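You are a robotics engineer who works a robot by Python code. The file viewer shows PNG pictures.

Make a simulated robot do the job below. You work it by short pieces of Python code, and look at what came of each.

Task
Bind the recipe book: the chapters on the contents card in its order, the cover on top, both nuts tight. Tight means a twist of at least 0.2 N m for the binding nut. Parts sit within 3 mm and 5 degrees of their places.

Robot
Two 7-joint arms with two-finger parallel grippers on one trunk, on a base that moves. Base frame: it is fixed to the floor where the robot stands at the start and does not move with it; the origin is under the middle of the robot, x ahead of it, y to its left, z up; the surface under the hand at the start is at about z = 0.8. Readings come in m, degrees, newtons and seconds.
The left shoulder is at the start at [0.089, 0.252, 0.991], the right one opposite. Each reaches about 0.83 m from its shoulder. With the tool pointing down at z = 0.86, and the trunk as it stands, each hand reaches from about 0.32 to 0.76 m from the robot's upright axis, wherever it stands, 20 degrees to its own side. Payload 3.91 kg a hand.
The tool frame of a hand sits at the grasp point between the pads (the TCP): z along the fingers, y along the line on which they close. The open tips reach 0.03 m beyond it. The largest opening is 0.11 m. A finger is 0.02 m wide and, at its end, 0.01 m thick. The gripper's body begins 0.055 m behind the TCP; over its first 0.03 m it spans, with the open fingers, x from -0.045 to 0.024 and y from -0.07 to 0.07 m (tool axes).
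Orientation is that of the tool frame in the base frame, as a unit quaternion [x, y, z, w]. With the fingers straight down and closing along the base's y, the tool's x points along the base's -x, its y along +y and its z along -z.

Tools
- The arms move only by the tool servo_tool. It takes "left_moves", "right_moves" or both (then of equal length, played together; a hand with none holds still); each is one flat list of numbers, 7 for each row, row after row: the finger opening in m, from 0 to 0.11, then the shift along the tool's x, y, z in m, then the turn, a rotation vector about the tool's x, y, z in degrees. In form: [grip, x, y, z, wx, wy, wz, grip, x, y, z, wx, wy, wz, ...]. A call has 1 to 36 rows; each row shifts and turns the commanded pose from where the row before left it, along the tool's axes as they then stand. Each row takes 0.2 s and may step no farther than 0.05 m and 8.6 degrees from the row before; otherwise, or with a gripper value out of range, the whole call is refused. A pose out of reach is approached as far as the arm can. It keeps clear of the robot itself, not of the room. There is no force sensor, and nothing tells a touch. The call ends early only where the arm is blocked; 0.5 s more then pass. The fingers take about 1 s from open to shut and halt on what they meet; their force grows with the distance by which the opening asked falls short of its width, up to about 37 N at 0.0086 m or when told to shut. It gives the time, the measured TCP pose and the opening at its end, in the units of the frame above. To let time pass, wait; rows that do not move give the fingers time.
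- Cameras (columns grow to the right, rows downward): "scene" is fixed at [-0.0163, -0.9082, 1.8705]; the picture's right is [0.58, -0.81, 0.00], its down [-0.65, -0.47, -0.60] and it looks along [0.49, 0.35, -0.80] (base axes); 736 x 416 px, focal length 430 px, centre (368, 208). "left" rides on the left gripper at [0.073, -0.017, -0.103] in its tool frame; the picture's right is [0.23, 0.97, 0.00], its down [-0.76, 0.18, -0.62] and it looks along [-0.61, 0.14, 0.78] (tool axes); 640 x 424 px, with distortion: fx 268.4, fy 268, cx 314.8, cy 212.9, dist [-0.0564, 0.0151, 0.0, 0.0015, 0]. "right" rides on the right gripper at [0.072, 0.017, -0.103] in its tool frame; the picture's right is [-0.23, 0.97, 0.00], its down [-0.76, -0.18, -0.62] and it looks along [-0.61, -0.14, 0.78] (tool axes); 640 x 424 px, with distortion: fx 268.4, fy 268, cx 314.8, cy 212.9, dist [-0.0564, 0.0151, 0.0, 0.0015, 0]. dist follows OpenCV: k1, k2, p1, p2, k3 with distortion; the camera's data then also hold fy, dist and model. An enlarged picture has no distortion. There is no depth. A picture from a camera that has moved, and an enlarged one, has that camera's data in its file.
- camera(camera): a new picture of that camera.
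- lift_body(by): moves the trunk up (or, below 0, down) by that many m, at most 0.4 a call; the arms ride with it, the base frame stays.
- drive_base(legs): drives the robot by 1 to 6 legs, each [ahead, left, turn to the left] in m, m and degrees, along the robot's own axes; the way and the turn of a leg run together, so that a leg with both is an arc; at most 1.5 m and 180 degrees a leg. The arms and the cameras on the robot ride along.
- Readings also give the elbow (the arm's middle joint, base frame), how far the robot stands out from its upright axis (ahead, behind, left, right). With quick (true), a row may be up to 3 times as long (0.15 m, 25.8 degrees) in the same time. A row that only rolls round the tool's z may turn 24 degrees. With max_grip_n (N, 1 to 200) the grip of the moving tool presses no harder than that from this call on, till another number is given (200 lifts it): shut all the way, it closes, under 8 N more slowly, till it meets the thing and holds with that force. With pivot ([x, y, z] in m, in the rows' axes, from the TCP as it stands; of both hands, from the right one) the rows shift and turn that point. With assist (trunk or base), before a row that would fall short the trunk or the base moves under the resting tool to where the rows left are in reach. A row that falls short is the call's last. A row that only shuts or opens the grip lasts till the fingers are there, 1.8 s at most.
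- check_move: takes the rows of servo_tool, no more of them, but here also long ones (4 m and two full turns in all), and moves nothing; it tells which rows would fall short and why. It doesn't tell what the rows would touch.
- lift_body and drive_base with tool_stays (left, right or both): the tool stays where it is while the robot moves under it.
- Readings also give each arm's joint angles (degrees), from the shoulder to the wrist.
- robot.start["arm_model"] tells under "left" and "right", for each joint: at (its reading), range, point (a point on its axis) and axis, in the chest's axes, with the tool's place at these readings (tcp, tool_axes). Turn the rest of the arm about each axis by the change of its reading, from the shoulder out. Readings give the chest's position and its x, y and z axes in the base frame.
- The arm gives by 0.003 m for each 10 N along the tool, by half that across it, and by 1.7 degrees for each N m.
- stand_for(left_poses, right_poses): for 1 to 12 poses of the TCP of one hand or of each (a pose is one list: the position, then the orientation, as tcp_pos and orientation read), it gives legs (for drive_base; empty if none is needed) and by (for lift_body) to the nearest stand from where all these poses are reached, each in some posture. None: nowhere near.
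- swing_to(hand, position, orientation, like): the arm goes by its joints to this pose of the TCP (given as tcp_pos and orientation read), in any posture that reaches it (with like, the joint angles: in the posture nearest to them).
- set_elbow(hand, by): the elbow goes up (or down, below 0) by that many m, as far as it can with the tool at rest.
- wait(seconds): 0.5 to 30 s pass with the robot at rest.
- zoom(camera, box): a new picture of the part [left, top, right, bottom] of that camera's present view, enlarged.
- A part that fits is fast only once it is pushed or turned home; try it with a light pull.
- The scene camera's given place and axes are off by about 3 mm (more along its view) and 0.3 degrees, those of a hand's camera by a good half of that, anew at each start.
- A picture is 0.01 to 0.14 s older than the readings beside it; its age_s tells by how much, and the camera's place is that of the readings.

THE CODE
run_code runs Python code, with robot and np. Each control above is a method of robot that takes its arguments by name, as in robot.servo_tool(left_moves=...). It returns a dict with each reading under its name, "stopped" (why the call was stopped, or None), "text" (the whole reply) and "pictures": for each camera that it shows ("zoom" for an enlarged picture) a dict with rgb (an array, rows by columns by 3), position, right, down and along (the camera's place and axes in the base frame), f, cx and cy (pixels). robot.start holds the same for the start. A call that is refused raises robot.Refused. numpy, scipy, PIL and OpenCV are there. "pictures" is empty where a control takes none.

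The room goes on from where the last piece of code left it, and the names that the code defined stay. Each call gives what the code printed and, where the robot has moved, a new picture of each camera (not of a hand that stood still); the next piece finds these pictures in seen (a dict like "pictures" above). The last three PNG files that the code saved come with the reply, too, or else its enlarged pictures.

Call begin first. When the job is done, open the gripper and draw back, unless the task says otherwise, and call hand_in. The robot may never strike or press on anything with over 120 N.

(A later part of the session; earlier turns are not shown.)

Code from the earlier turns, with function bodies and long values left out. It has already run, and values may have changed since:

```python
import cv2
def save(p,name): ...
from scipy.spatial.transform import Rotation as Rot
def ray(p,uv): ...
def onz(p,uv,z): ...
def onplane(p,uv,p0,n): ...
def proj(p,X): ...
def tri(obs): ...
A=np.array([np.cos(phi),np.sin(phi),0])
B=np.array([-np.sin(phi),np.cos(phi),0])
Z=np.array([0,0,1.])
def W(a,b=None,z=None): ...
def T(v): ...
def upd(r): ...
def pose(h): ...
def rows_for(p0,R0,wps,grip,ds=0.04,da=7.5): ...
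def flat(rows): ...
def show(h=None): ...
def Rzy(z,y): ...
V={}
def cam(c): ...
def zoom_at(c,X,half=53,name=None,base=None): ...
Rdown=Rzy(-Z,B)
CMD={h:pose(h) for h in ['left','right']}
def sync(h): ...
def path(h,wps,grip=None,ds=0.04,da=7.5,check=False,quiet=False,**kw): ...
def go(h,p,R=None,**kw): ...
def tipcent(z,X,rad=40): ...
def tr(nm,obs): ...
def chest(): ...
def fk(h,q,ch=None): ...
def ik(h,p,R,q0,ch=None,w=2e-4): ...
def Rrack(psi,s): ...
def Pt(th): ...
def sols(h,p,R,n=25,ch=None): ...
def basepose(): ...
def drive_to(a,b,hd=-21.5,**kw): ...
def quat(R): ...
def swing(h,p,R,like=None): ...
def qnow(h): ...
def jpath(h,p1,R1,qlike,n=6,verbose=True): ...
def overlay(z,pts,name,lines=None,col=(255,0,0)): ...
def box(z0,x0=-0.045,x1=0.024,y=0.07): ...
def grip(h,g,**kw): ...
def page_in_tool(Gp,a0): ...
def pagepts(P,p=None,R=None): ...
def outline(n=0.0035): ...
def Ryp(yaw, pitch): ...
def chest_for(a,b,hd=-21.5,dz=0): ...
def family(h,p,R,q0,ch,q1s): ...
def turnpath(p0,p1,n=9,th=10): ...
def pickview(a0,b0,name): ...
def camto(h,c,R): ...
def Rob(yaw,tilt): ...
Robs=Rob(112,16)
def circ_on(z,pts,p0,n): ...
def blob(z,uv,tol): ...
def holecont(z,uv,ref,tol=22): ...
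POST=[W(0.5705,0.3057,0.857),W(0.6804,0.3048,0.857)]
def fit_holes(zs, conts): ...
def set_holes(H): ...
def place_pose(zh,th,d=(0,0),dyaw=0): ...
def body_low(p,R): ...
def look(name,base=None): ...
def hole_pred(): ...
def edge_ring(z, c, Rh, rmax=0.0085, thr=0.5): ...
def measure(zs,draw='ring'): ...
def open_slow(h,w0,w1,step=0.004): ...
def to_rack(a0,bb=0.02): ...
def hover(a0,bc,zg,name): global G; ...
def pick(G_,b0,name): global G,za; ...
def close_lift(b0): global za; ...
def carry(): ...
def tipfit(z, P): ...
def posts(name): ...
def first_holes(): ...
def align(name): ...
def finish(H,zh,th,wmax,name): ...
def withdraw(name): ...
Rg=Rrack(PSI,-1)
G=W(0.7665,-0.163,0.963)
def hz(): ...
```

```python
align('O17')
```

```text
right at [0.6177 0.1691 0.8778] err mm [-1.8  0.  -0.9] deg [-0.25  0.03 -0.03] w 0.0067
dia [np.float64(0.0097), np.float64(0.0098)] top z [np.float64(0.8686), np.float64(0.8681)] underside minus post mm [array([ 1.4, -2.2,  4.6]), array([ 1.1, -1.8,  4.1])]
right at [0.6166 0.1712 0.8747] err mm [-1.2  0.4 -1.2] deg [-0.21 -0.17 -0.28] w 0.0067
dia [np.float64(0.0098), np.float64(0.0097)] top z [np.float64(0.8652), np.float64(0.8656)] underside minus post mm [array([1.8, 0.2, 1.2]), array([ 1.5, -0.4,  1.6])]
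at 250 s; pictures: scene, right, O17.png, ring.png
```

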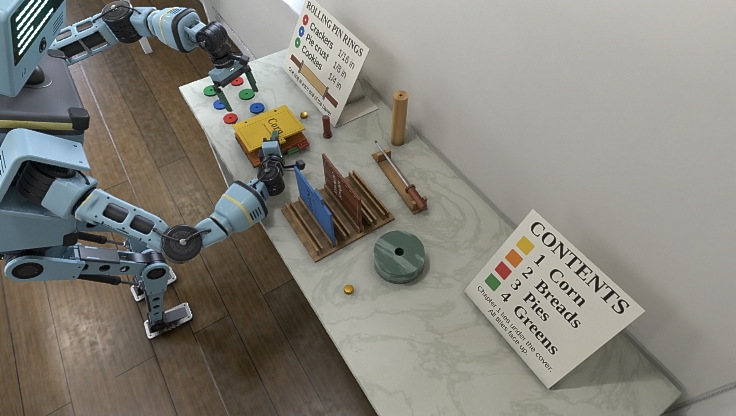

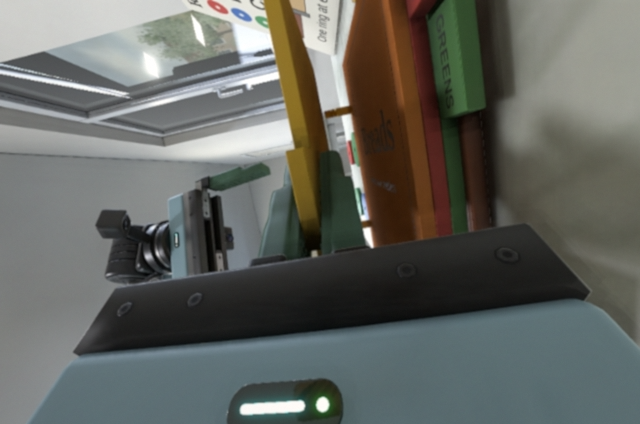

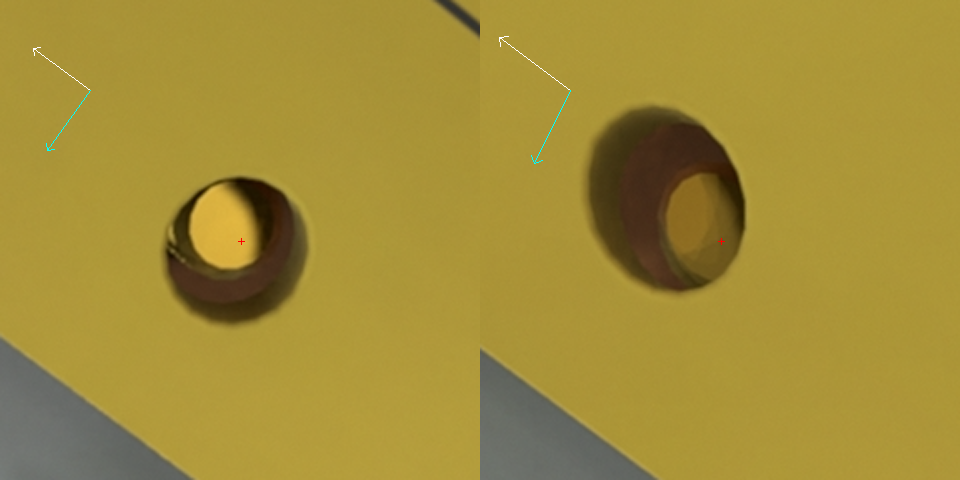

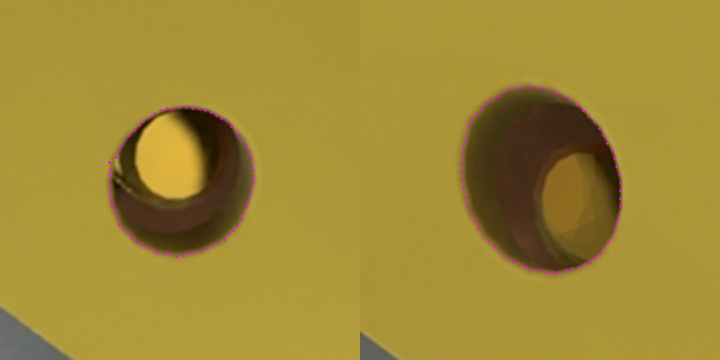

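```python
POST=[P+W(0.0012,-0.0005,0) for P in POST]
p,R=place_pose(0.8545,5,d=(0.0001,0.0))
go('right',p,R,ds=0.002)
zs=look('O18');H=measure(zs)
```

```text
right at [0.6161 0.1702 0.8695] err mm [-2.2  0.2  0.9] deg [ 0.11  0.2  -0.16] w 0.0067
dia [np.float64(0.0097), np.float64(0.0097)] top z [np.float64(0.8606), np.float64(0.8599)] underside minus post mm [array([-0.9, -0.4, -3.4]), array([-1.2, -0.2, -4.1])]
at 251 s; pictures: scene, right, O18.png, ring.png
```

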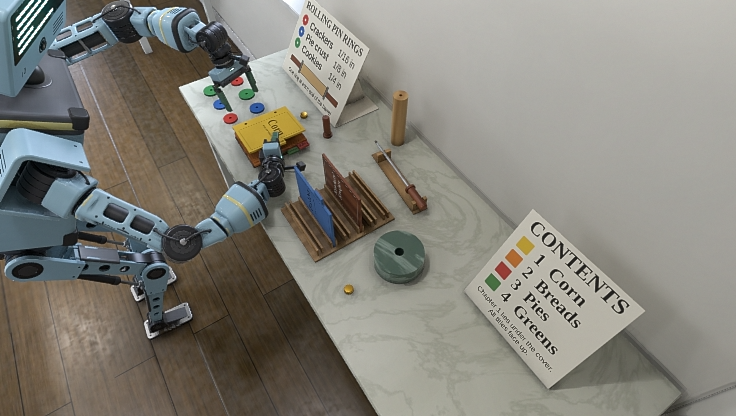

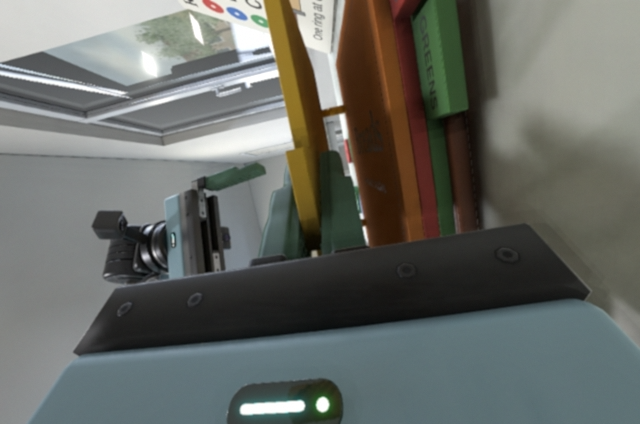

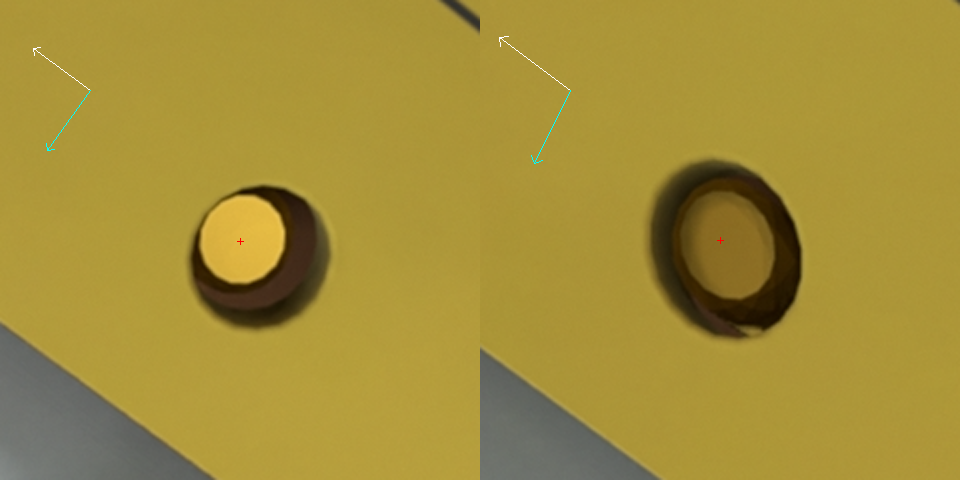

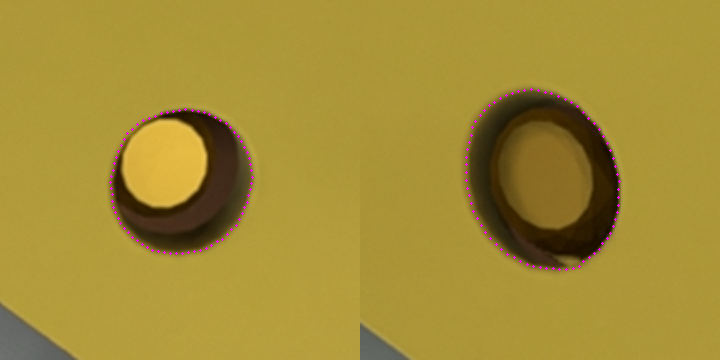

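```python
def withdraw(name):
    p0,R0=CMD['right']
    go('right',p0+W(-0.046,-0.058,0),R0,ds=0.005)
    go('right',p0+W(-0.065,-0.062,0.03),R0,ds=0.015)
    zs=look(name)
    zoom_at('scene',W(0.62,0.24,0.82),half=62,name='s')
finish(H,0.8445,6.5,0.018,'O19')
withdraw('O19')
```

```text
[0.619  0.1704 0.8606] [0.572  0.127  0.8082]
right at [0.6177 0.1704 0.86  ] err mm [-1.3 -0.1 -0.6] deg [ 0.18 -0.01 -0.08] w 0.0067
w 0.0182 [0.6179 0.1705 0.8595]
right at [0.5698 0.1125 0.8599] err mm [-3.2  0.  -0.7] deg [ 0.09 -0.17 -0.25] w 0.018
right at [0.5542 0.1087 0.8897] err mm [ 0.2  0.2 -0.9] deg [ 0.09 -0.17 -0.25] w 0.018
at 257 s; pictures: scene, right, Q4.png, O19.png, s.png
```

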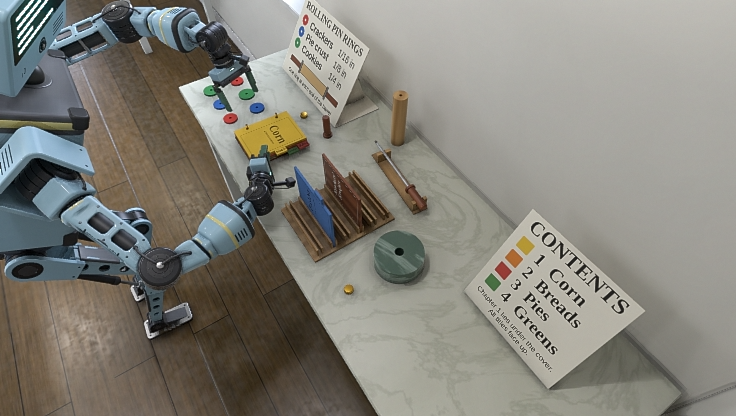

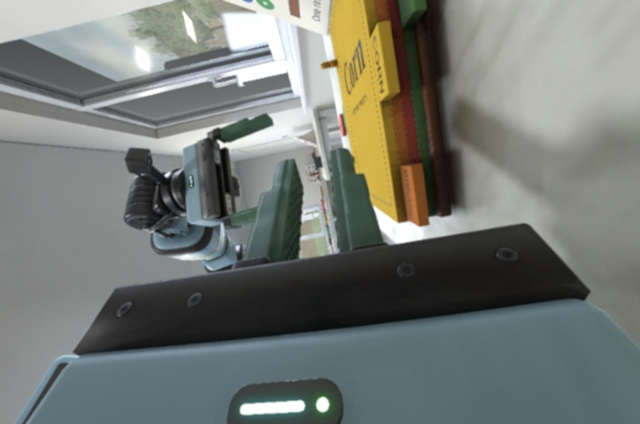

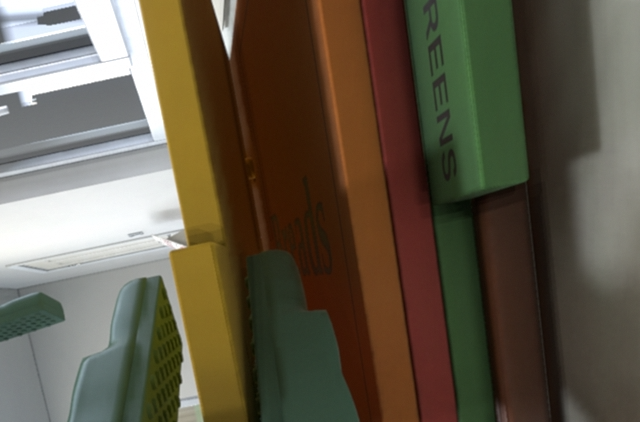

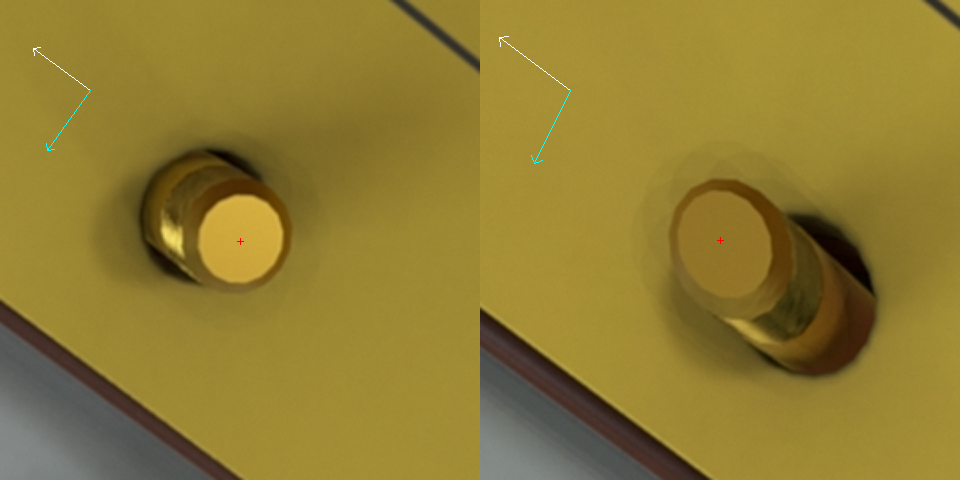

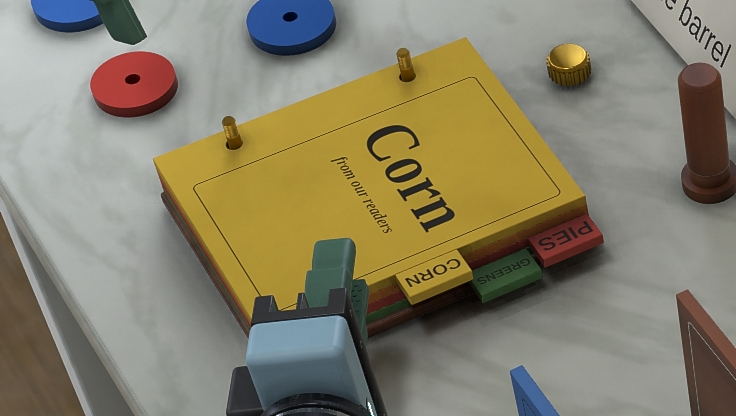

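```python
to_rack(0.675,0.01)
hover(0.677,-0.154,0.96,'R17')
```

```text
right at [0.5182 0.1704 1.1305] err mm [-1.8  0.4  0.5] deg [-0.19 -0.08  0.04] w 0.03
base (array([0.0666, 0.013 ]), -21.1)
left tcp(T) [0.5623 0.1882 1.0991] w 0.1102 z [ 0.1071 -0.2573 -0.9604] y [-0.9271 -0.3749 -0.003 ] 
   q [147.6, 44.0, -90.4, 101.3, -65.1, 87.6, -8.2] elbow [0.3689 0.4762 1.1976]
right tcp(T) [ 0.6187 -0.1885  1.1301] w 0.03 z [ 0.0014  0.4525 -0.8917] y [1.     0.0031 0.0031] 
   q [126.8, 39.4, -59.2, 81.1, -70.8, 104.7, -38.5] elbow [ 0.4149 -0.4298  1.1264]
right at [ 0.6747 -0.1854  1.1009] err mm [-2.3 -3.4  0.9] deg [-0.19 -0.08  0.04] w 0.03
right at [ 0.6803 -0.1702  1.0351] err mm [ 3.3 -3.2  0.1] deg [-0.09 -0.12 -0.07] w 0.03
right tcp(T) [ 0.6803 -0.1702  1.0351] w 0.03 z [ 0.0024  0.4527 -0.8917] y [ 1.     -0.0012  0.0021] 
   q [118.9, 33.9, -62.9, 72.4, -78.8, 96.7, -48.0] elbow [ 0.4361 -0.3996  1.0877]
at 270 s; pictures: scene, right, left, R17z.png
```

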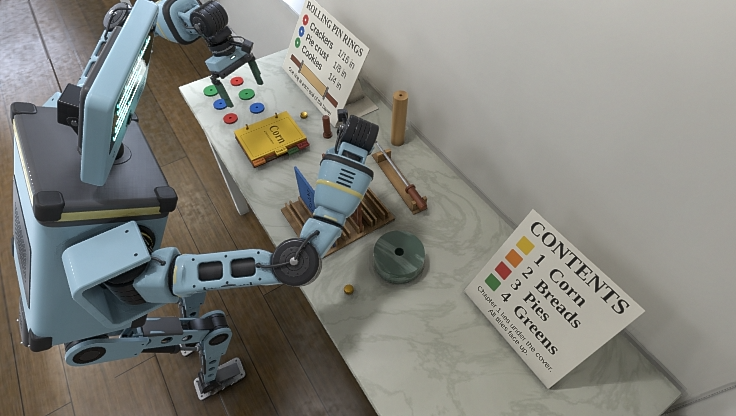

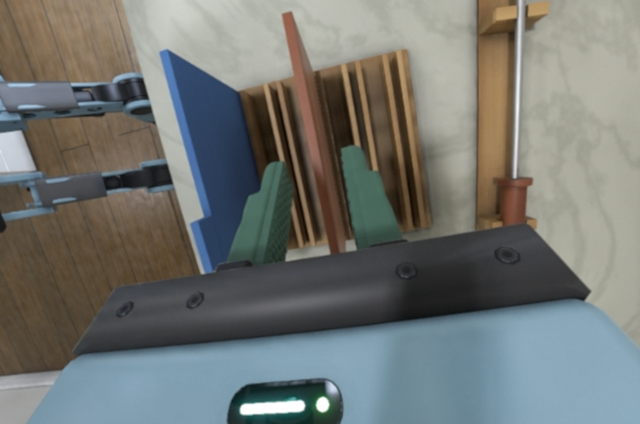

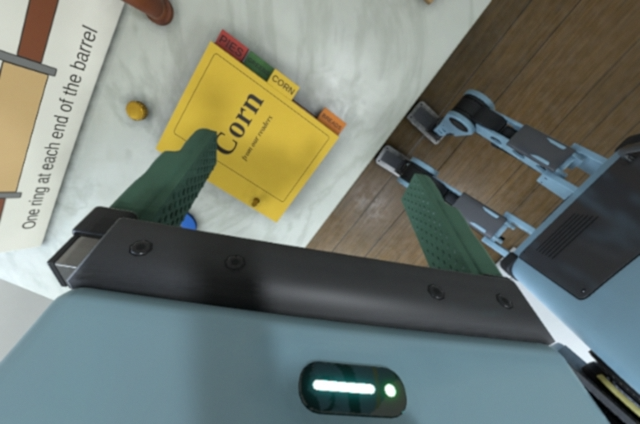

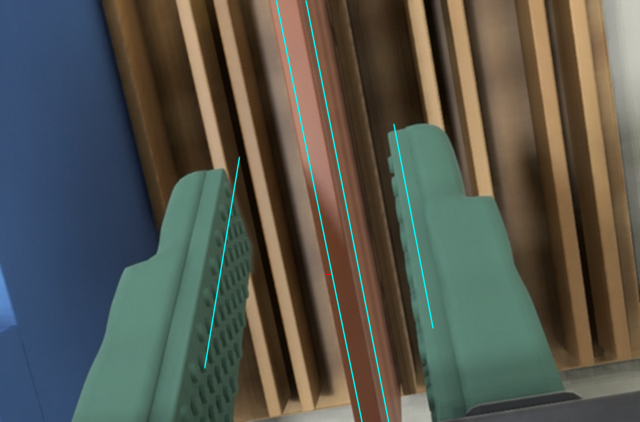

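```python
pick(W(0.6745,-0.157,0.961),-0.254,'R18')
```

```text
right at [ 0.6759 -0.1585  0.9963] err mm [ 1.4 -1.5  0.3] deg [-0.04 -0.05  0.04] w 0.03
right at [ 0.6743 -0.1601  0.9615] err mm [-0.2 -3.1  0.5] deg [-0.04 -0.05  0.04] w 0.03
at 272 s; pictures: scene, right, R18z.png
```

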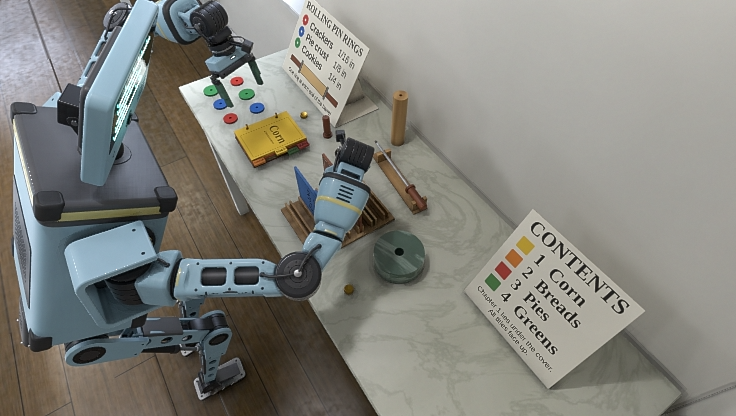

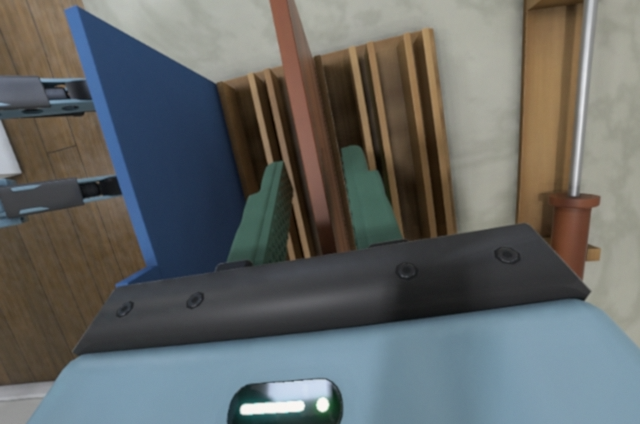

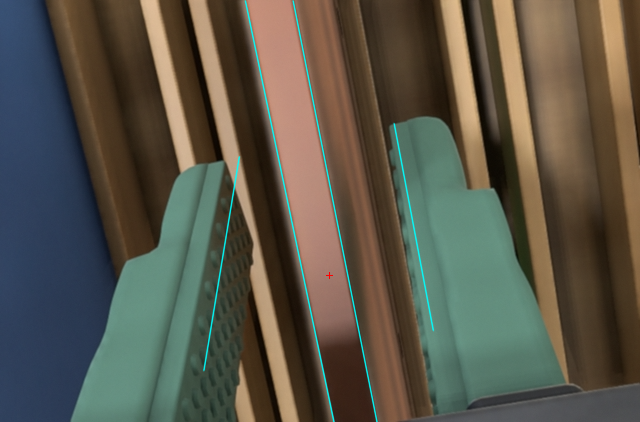

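```python
G=G+A*0.001
go('right',G,Rg)
close_lift(-0.254)
```

```text
right at [ 0.677  -0.1609  0.9629] err mm [ 1.5 -3.9  1.9] deg [-0.09 -0.12 -0.07] w 0.03
right width 0.0065 [ 0.6771 -0.1609  0.9629]
right at [ 0.6751 -0.1613  1.0017] err mm [-0.4 -4.3  0.7] deg [ 0.1   0.16 -0.  ] w 0.0065
at 276 s; pictures: scene, right, cmp.png
```

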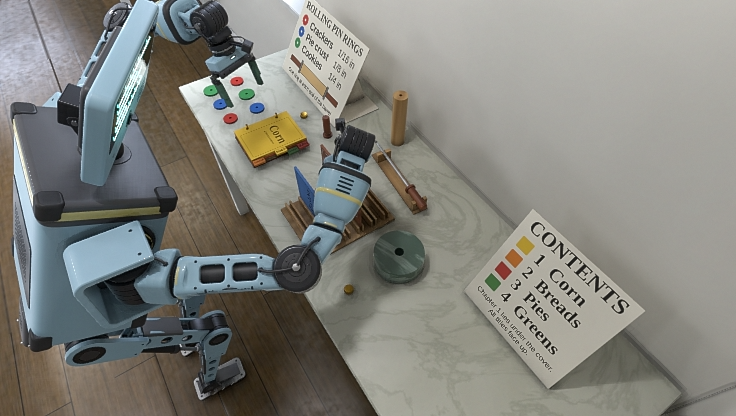

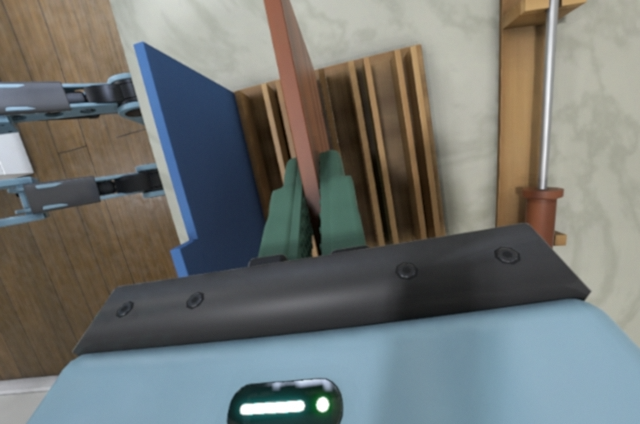

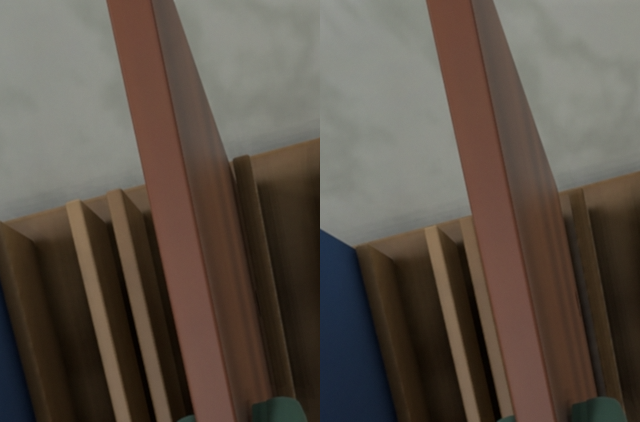

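```python
def tipfit(z,P):
    # match a circle of the tip face's size by its edge strength, near the expected place
    from scipy.ndimage import map_coordinates
    im=cv2.GaussianBlur(z['rgb'],(0,0),1.0).astype(float)[...,:2].sum(2)
    ts=np.linspace(0,2*np.pi,48,endpoint=False);D=np.outer(np.cos(ts),A)+np.outer(np.sin(ts),B)
    def val(X):
        uv=proj(z,X.reshape(-1,3));return map_coordinates(im,[uv[:,1],uv[:,0]],order=1,mode='nearest').reshape(X.shape[:-1])
    c=P.copy()
    for rng_,st in ((0.005,0.00025),(0.0004,0.00005)):
        g=np.arange(-rng_,rng_+1e-9,st);C=c+(g[:,None,None]*A+g[None,:,None]*B).reshape(-1,3)
        s=np.clip(val(C[:,None]+D*0.0027)-val(C[:,None]+D*0.0033),-25,25).mean(1);c=C[s.argmax()]
    return c,0.006,float(s.max()),proj(z,c+D*0.003)
carry()
posts('O20');first_holes()
```

```text
right at [ 0.6751 -0.1596  1.1703] err mm [-0.4 -2.6 -0.7] deg [ 0.1   0.16 -0.  ] w 0.0065
base (array([-0.0334,  0.3664]), -21.3)
right at [0.5976 0.1571 1.0011] err mm [-2.4  2.1  1.1] deg [-0.07 -0.01 -0.12] w 0.0065
right at [0.5821 0.1351 0.8935] err mm [-2.8 -0.2  0.9] deg [-0.21  0.2  -0.13] w 0.0065
left at [0.5873 0.3417 0.9601] err mm [ 0.7  1.4 -0.8] deg [ 0.14  0.04 -0.01] w 0.1102
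left tcp(T) [0.5873 0.3417 0.9601] w 0.1102 z [ 0.1025 -0.2533 -0.9619] y [-0.9272 -0.3745 -0.0002] 
   q [131.2, 6.6, -96.5, 63.3, -75.2, 74.2, -12.7] elbow [0.3725 0.6279 1.1369]
right tcp(T) [0.5827 0.1353 0.8928] w 0.0065 z [ 0.4712  0.8757 -0.1054] y [ 0.0015 -0.1203 -0.9927] 
   q [70.6, 52.2, -45.2, 88.5, -38.7, 37.5, 5.4] elbow [ 0.2032 -0.1345  0.9262]
tip [0.5699 0.3048 0.857 ] dia 0.006 25.0 moved mm [-0.5 -0.6  0. ]
tip [0.68   0.3029 0.857 ] dia 0.006 25.0 moved mm [-0.6 -0.8  0. ]
spacing 0.11015174604833337
first [array([-4.2,  0.2, -1.3]), array([-4.2, -0.2, -0.9])] [np.float64(0.0101), np.float64(0.0099)]
dia [np.float64(0.01), np.float64(0.0099)] top z [np.float64(0.8782), np.float64(0.8786)] underside minus post mm [array([-33.5, -33.6,  14.2]), array([-33.7, -33.8,  14.7])]
at 291 s; pictures: scene, right, left, cmp.png, tips.png, ring.png
```

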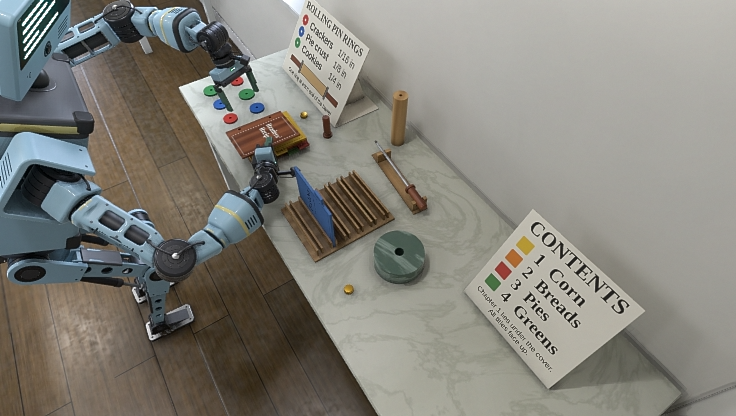

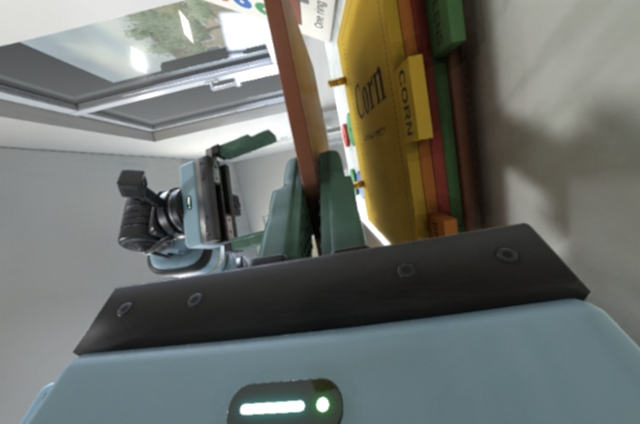

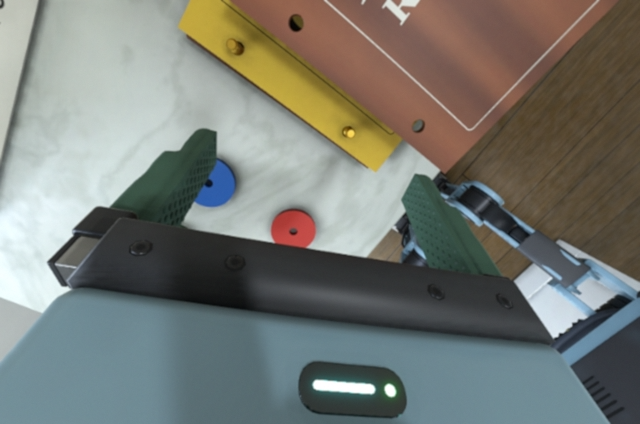

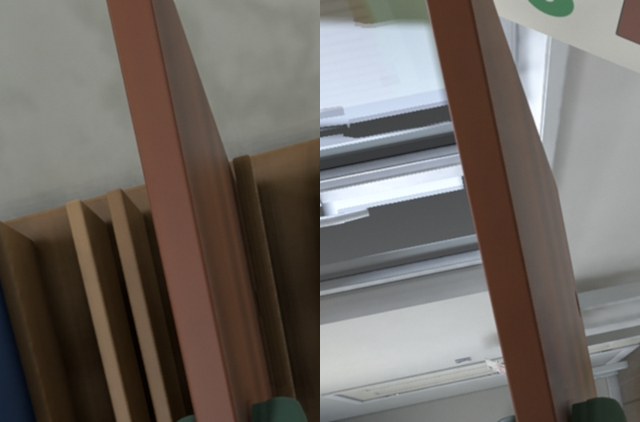

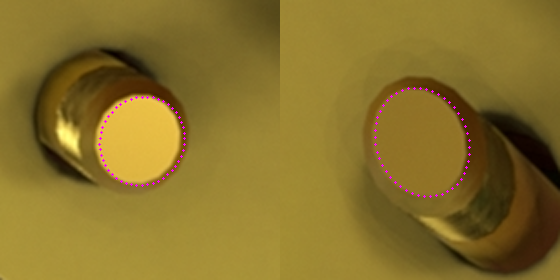

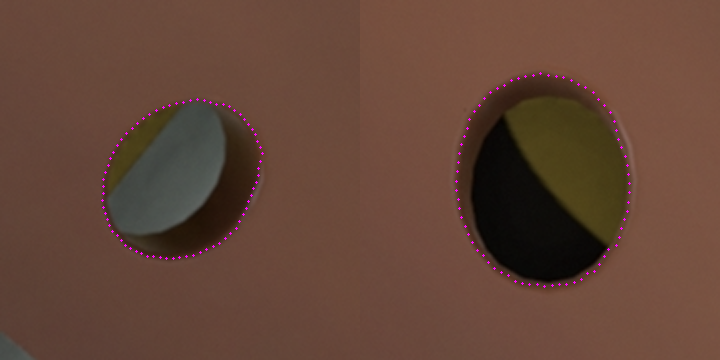

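```python
POST=[P+W(0.0002,0.0001,0) for P in POST]
align('O21')
```

```text
right at [0.6164 0.1689 0.8802] err mm [-2.6  0.7  0.5] deg [-0.1  -0.16  0.08] w 0.0065
dia [np.float64(0.0098), np.float64(0.0098)] top z [np.float64(0.8703), np.float64(0.8702)] underside minus post mm [array([-1.8,  0.6,  6.4]), array([-2. ,  1.1,  6.3])]
right at [0.6165 0.1675 0.8746] err mm [-3.8  0.4 -0.3] deg [-0.14 -0.3  -0.15] w 0.0065
dia [np.float64(0.0098), np.float64(0.0099)] top z [np.float64(0.8656), np.float64(0.8659)] underside minus post mm [array([0.9, 0.3, 1.6]), array([ 0.7, -0.2,  1.9])]
at 293 s; pictures: scene, right, O21.png, ring.png
```

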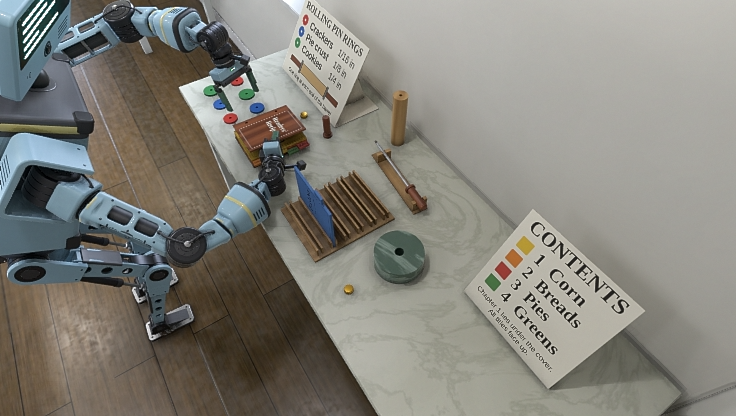

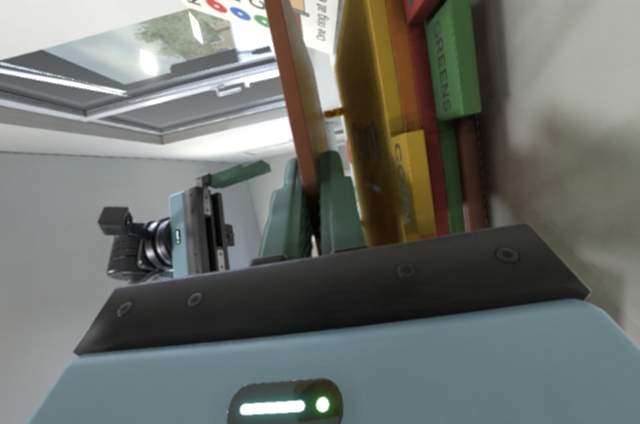

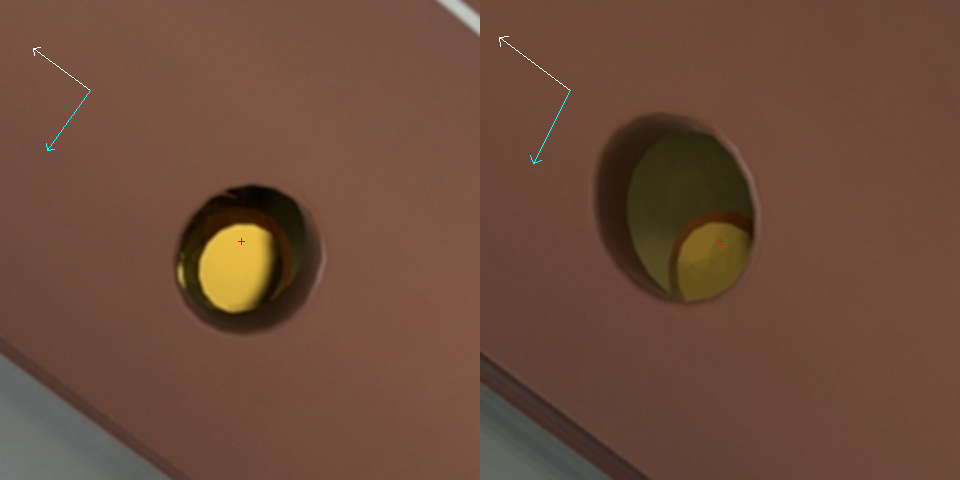

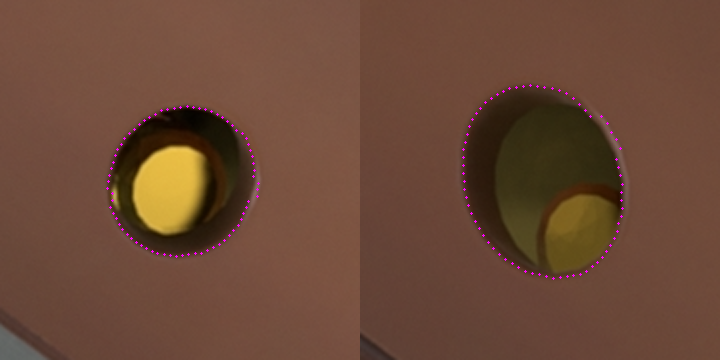

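```python
POST=[P+W(-0.00115,0.00145,0) for P in POST]
p,R=place_pose(0.8625,5)
go('right',p,R)
zs=look('O22');H=measure(zs)
```

```text
right at [0.6178 0.1683 0.875 ] err mm [-1.1  0.2 -0.1] deg [-0.07  0.07  0.12] w 0.0065
dia [np.float64(0.0098), np.float64(0.0099)] top z [np.float64(0.8666), np.float64(0.8659)] underside minus post mm [array([ 0.6, -0.2,  2.7]), array([0.5, 0.3, 2. ])]
at 293 s; pictures: scene, O22.png, ring.png
```

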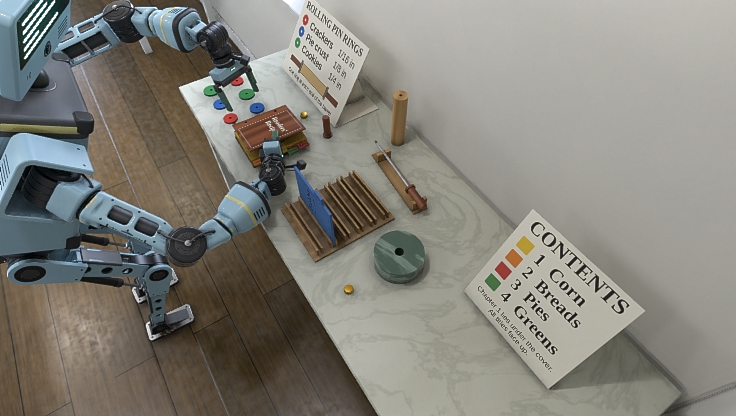

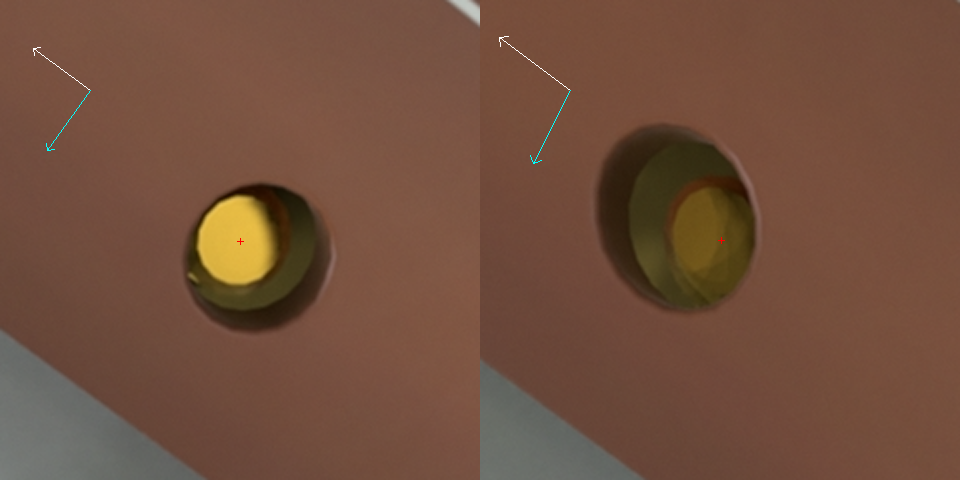

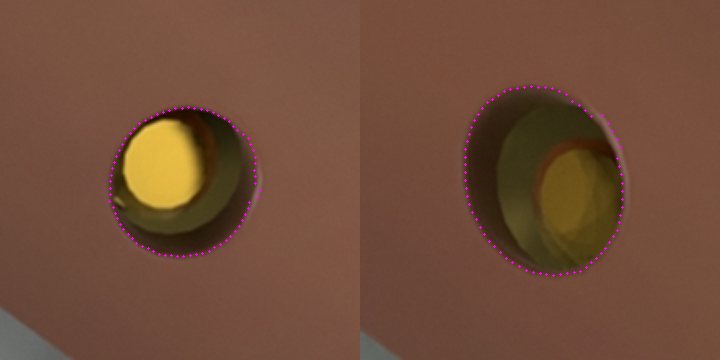

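```python
p,R=place_pose(0.8545,6,d=(-0.0002,-0.0002))
go('right',p,R,ds=0.002)
zs=look('O23');H=measure(zs)
```

```text
right at [0.6163 0.1687 0.8679] err mm [-2.4  0.6 -1.6] deg [ 0.11 -0.14  0.2 ] w 0.0065
dia [np.float64(0.0098), np.float64(0.0098)] top z [np.float64(0.8577), np.float64(0.8574)] underside minus post mm [array([ 0.6, -1. , -6.2]), array([ 0.5, -0.6, -6.5])]
at 294 s; pictures: scene, right, O23.png, ring.png
```

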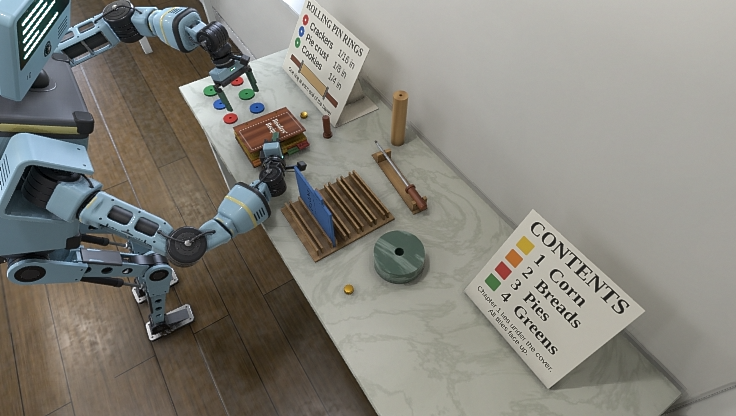

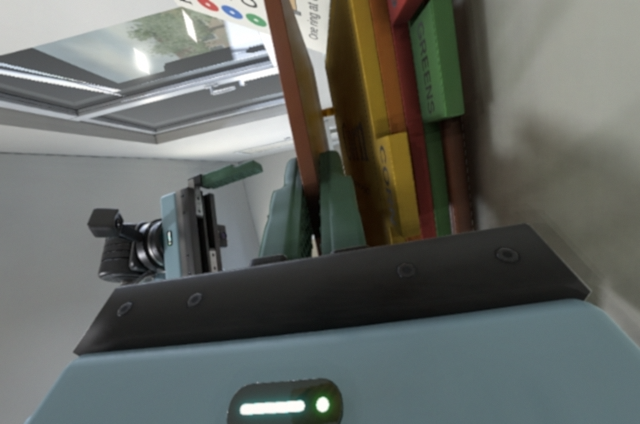

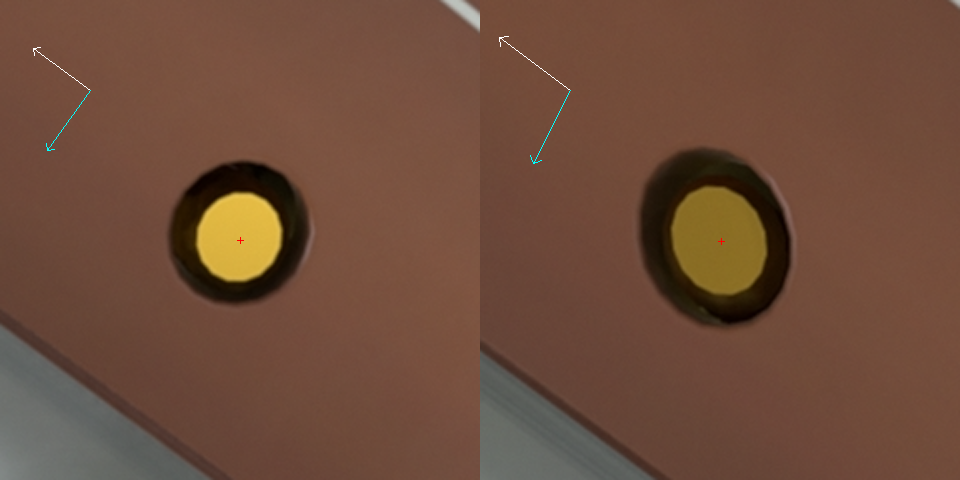

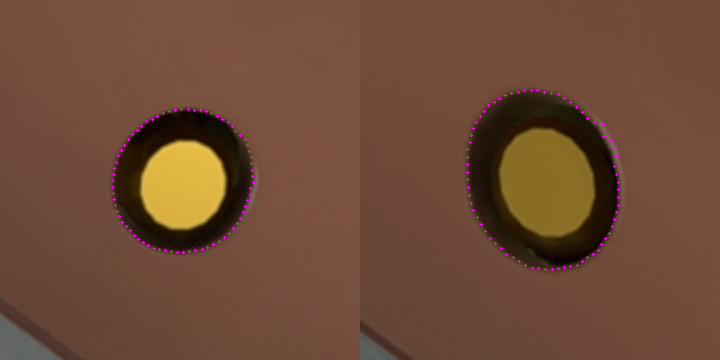

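```python
finish(H,0.8475,8.0,0.014,'O24')
withdraw('O24')
```

```text
[0.6176 0.1693 0.8682] [0.5703 0.1244 0.8173]
right at [0.6157 0.1696 0.8678] err mm [-1.9  0.3 -0.4] deg [-0.16  0.   -0.09] w 0.0065
w 0.0143 [0.6152 0.1689 0.8676]
right at [0.5711 0.1109 0.8672] err mm [-0.5 -0.4 -1. ] deg [-0.23  0.1   0.01] w 0.014
right at [0.5512 0.1091 0.8987] err mm [-1.4  1.8  0.5] deg [-0.24 -0.07  0.03] w 0.014
at 301 s; pictures: scene, right, Q4.png, O24.png, s.png
```

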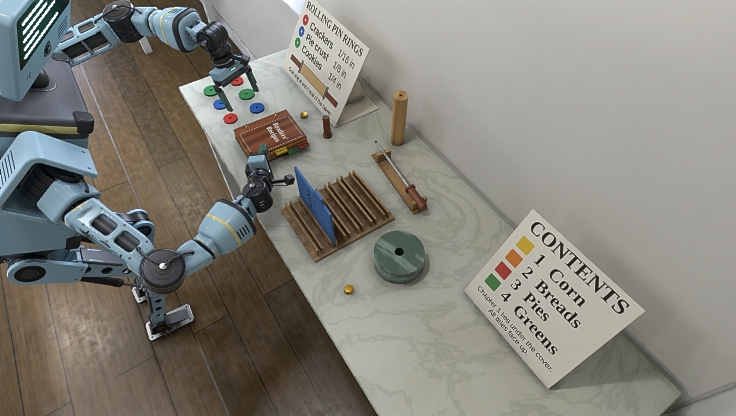

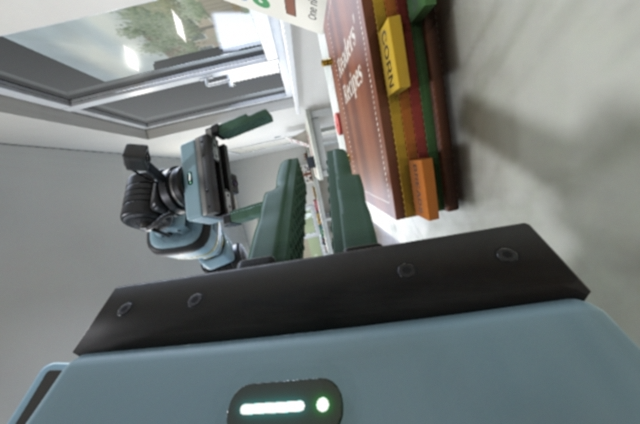

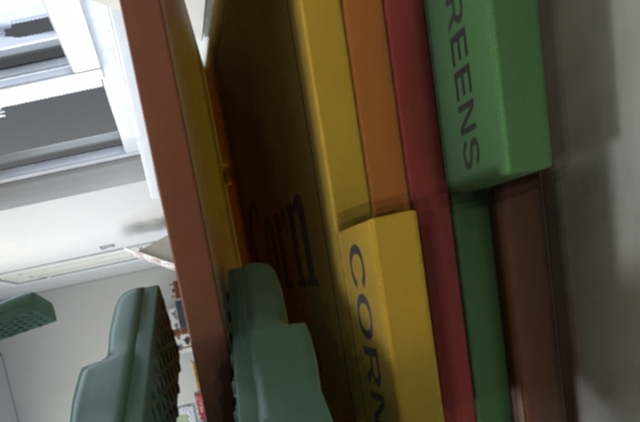

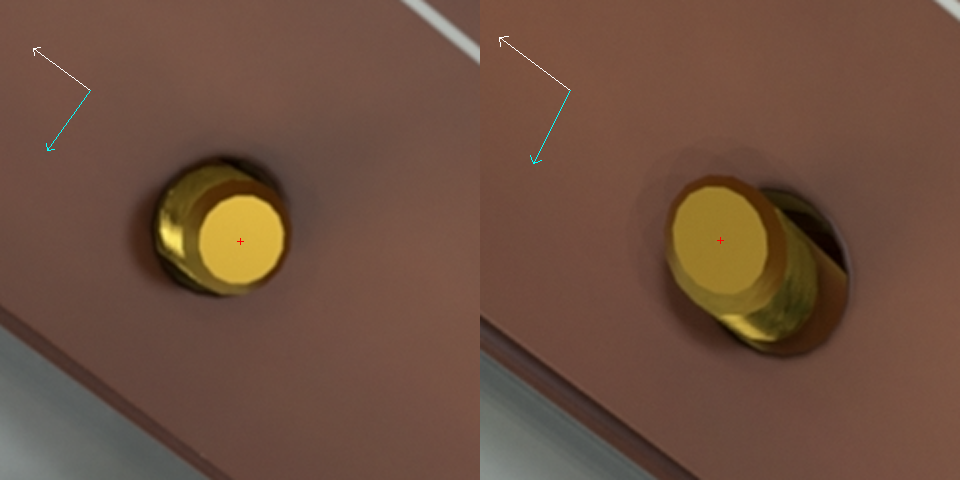

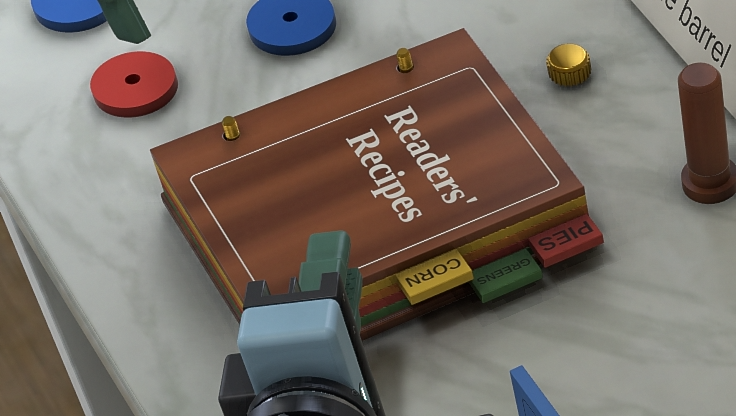

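```python
go('left',CMD['left'][0]+Z*0.08,Robs)
go('left',W(0.48,0.56,1.08),Robs)
Rpark=Rzy(W(0.70,0.70,0)*np.cos(np.radians(20))-Z*np.sin(np.radians(20)),-Z)
path('right',[(W(0.53,0.12,1.0),CMD['right'][1]),(W(0.45,0.16,1.07),Rpark)],grip=0.0)
drive_to(0.12,0.12)
show()
N1=W(0.782,0.299,0.808)
def Rd(yaw): return Rot.from_rotvec(Z*np.radians(yaw)).as_matrix()@Rdown
path('left',[(W(0.74,0.30,0.98),Rd(20))],check=True);
```

```text
left at [0.5861 0.3422 1.0411] err mm [-0.5  1.8  0.2] deg [ 0.14  0.04 -0.01] w 0.1102
left at [0.4796 0.5587 1.0831] err mm [-0.4 -1.3  3.1] deg [-0.06 -0.12  0.  ] w 0.1102
right at [0.4512 0.158  1.0684] err mm [ 1.2 -2.  -1.6] deg [ 0.07 -0.11 -0.12] w 0.0001
base (array([0.1257, 0.1184]), -21.2)
left tcp(T) [0.6315 0.3107 1.0835] w 0.1102 z [ 0.1014 -0.2552 -0.9616] y [-0.9283 -0.3717  0.0008] 
   q [144.9, 46.3, -91.2, 100.6, -67.1, 87.0, -11.9] elbow [0.4269 0.5901 1.1869]
right tcp(T) [ 0.6029 -0.0896  1.0696] w 0.0001 z [ 0.6646  0.6634 -0.3438] y [-0.244  -0.2422 -0.9391] 
   q [105.6, 78.3, -63.0, 136.2, -106.2, 33.3, 114.0] elbow [ 0.2899 -0.4543  1.0752]
13 every row is in reach
at 309 s; pictures: scene, right, left
```

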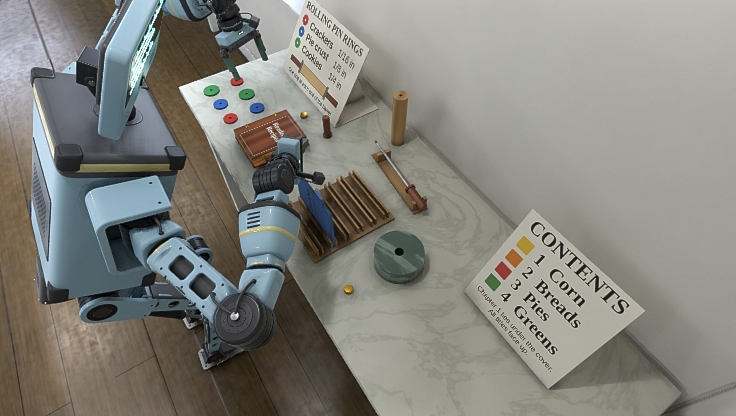

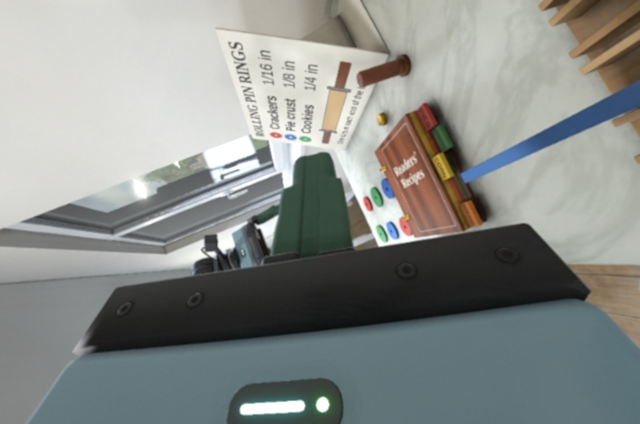

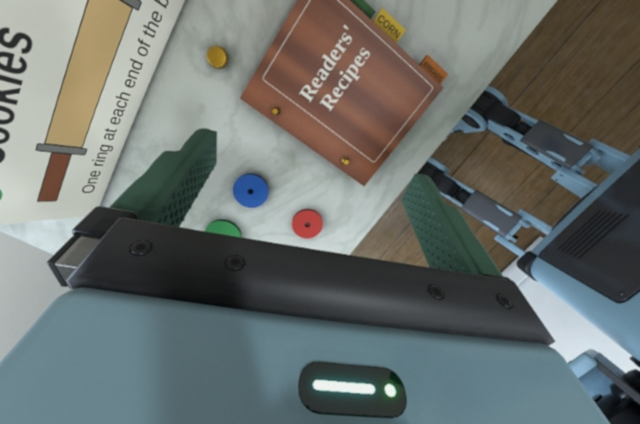

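```python
V['N0']=seen['left'];zoom_at('left',N1,half=54,name='N0z',base=V['N0'])
go('left',W(0.76,0.30,0.97),Rd(15),grip=0.05)
V['N1']=cam('left');zoom_at('left',N1,half=54,name='N1z',base=V['N1'])
go('left',W(0.78,0.30,0.885),Rd(15),ds=0.02)
show('left')
V['N2']=cam('left');zoom_at('left',N1,half=54,name='N2z',base=V['N2']);
```

```text
left at [0.7614 0.2999 0.9705] err mm [ 1.4 -0.1  0.5] deg [-0.22 -0.07 -0.27] w 0.0499
left at [0.7804 0.2997 0.885 ] err mm [ 0.4 -0.3  0. ] deg [-0.11 -0.04 -0.15] w 0.0499
left tcp(T) [0.7804 0.2997 0.885 ] w 0.0499 z [ 0.0006 -0.0019 -1.    ] y [-0.2563  0.9666 -0.002 ] 
   q [123.4, 20.4, -97.5, 57.7, -84.4, 85.6, -128.4] elbow [0.5159 0.4593 1.0939]
at 314 s; pictures: scene, left, N0z.png, N1z.png, N2z.png
```

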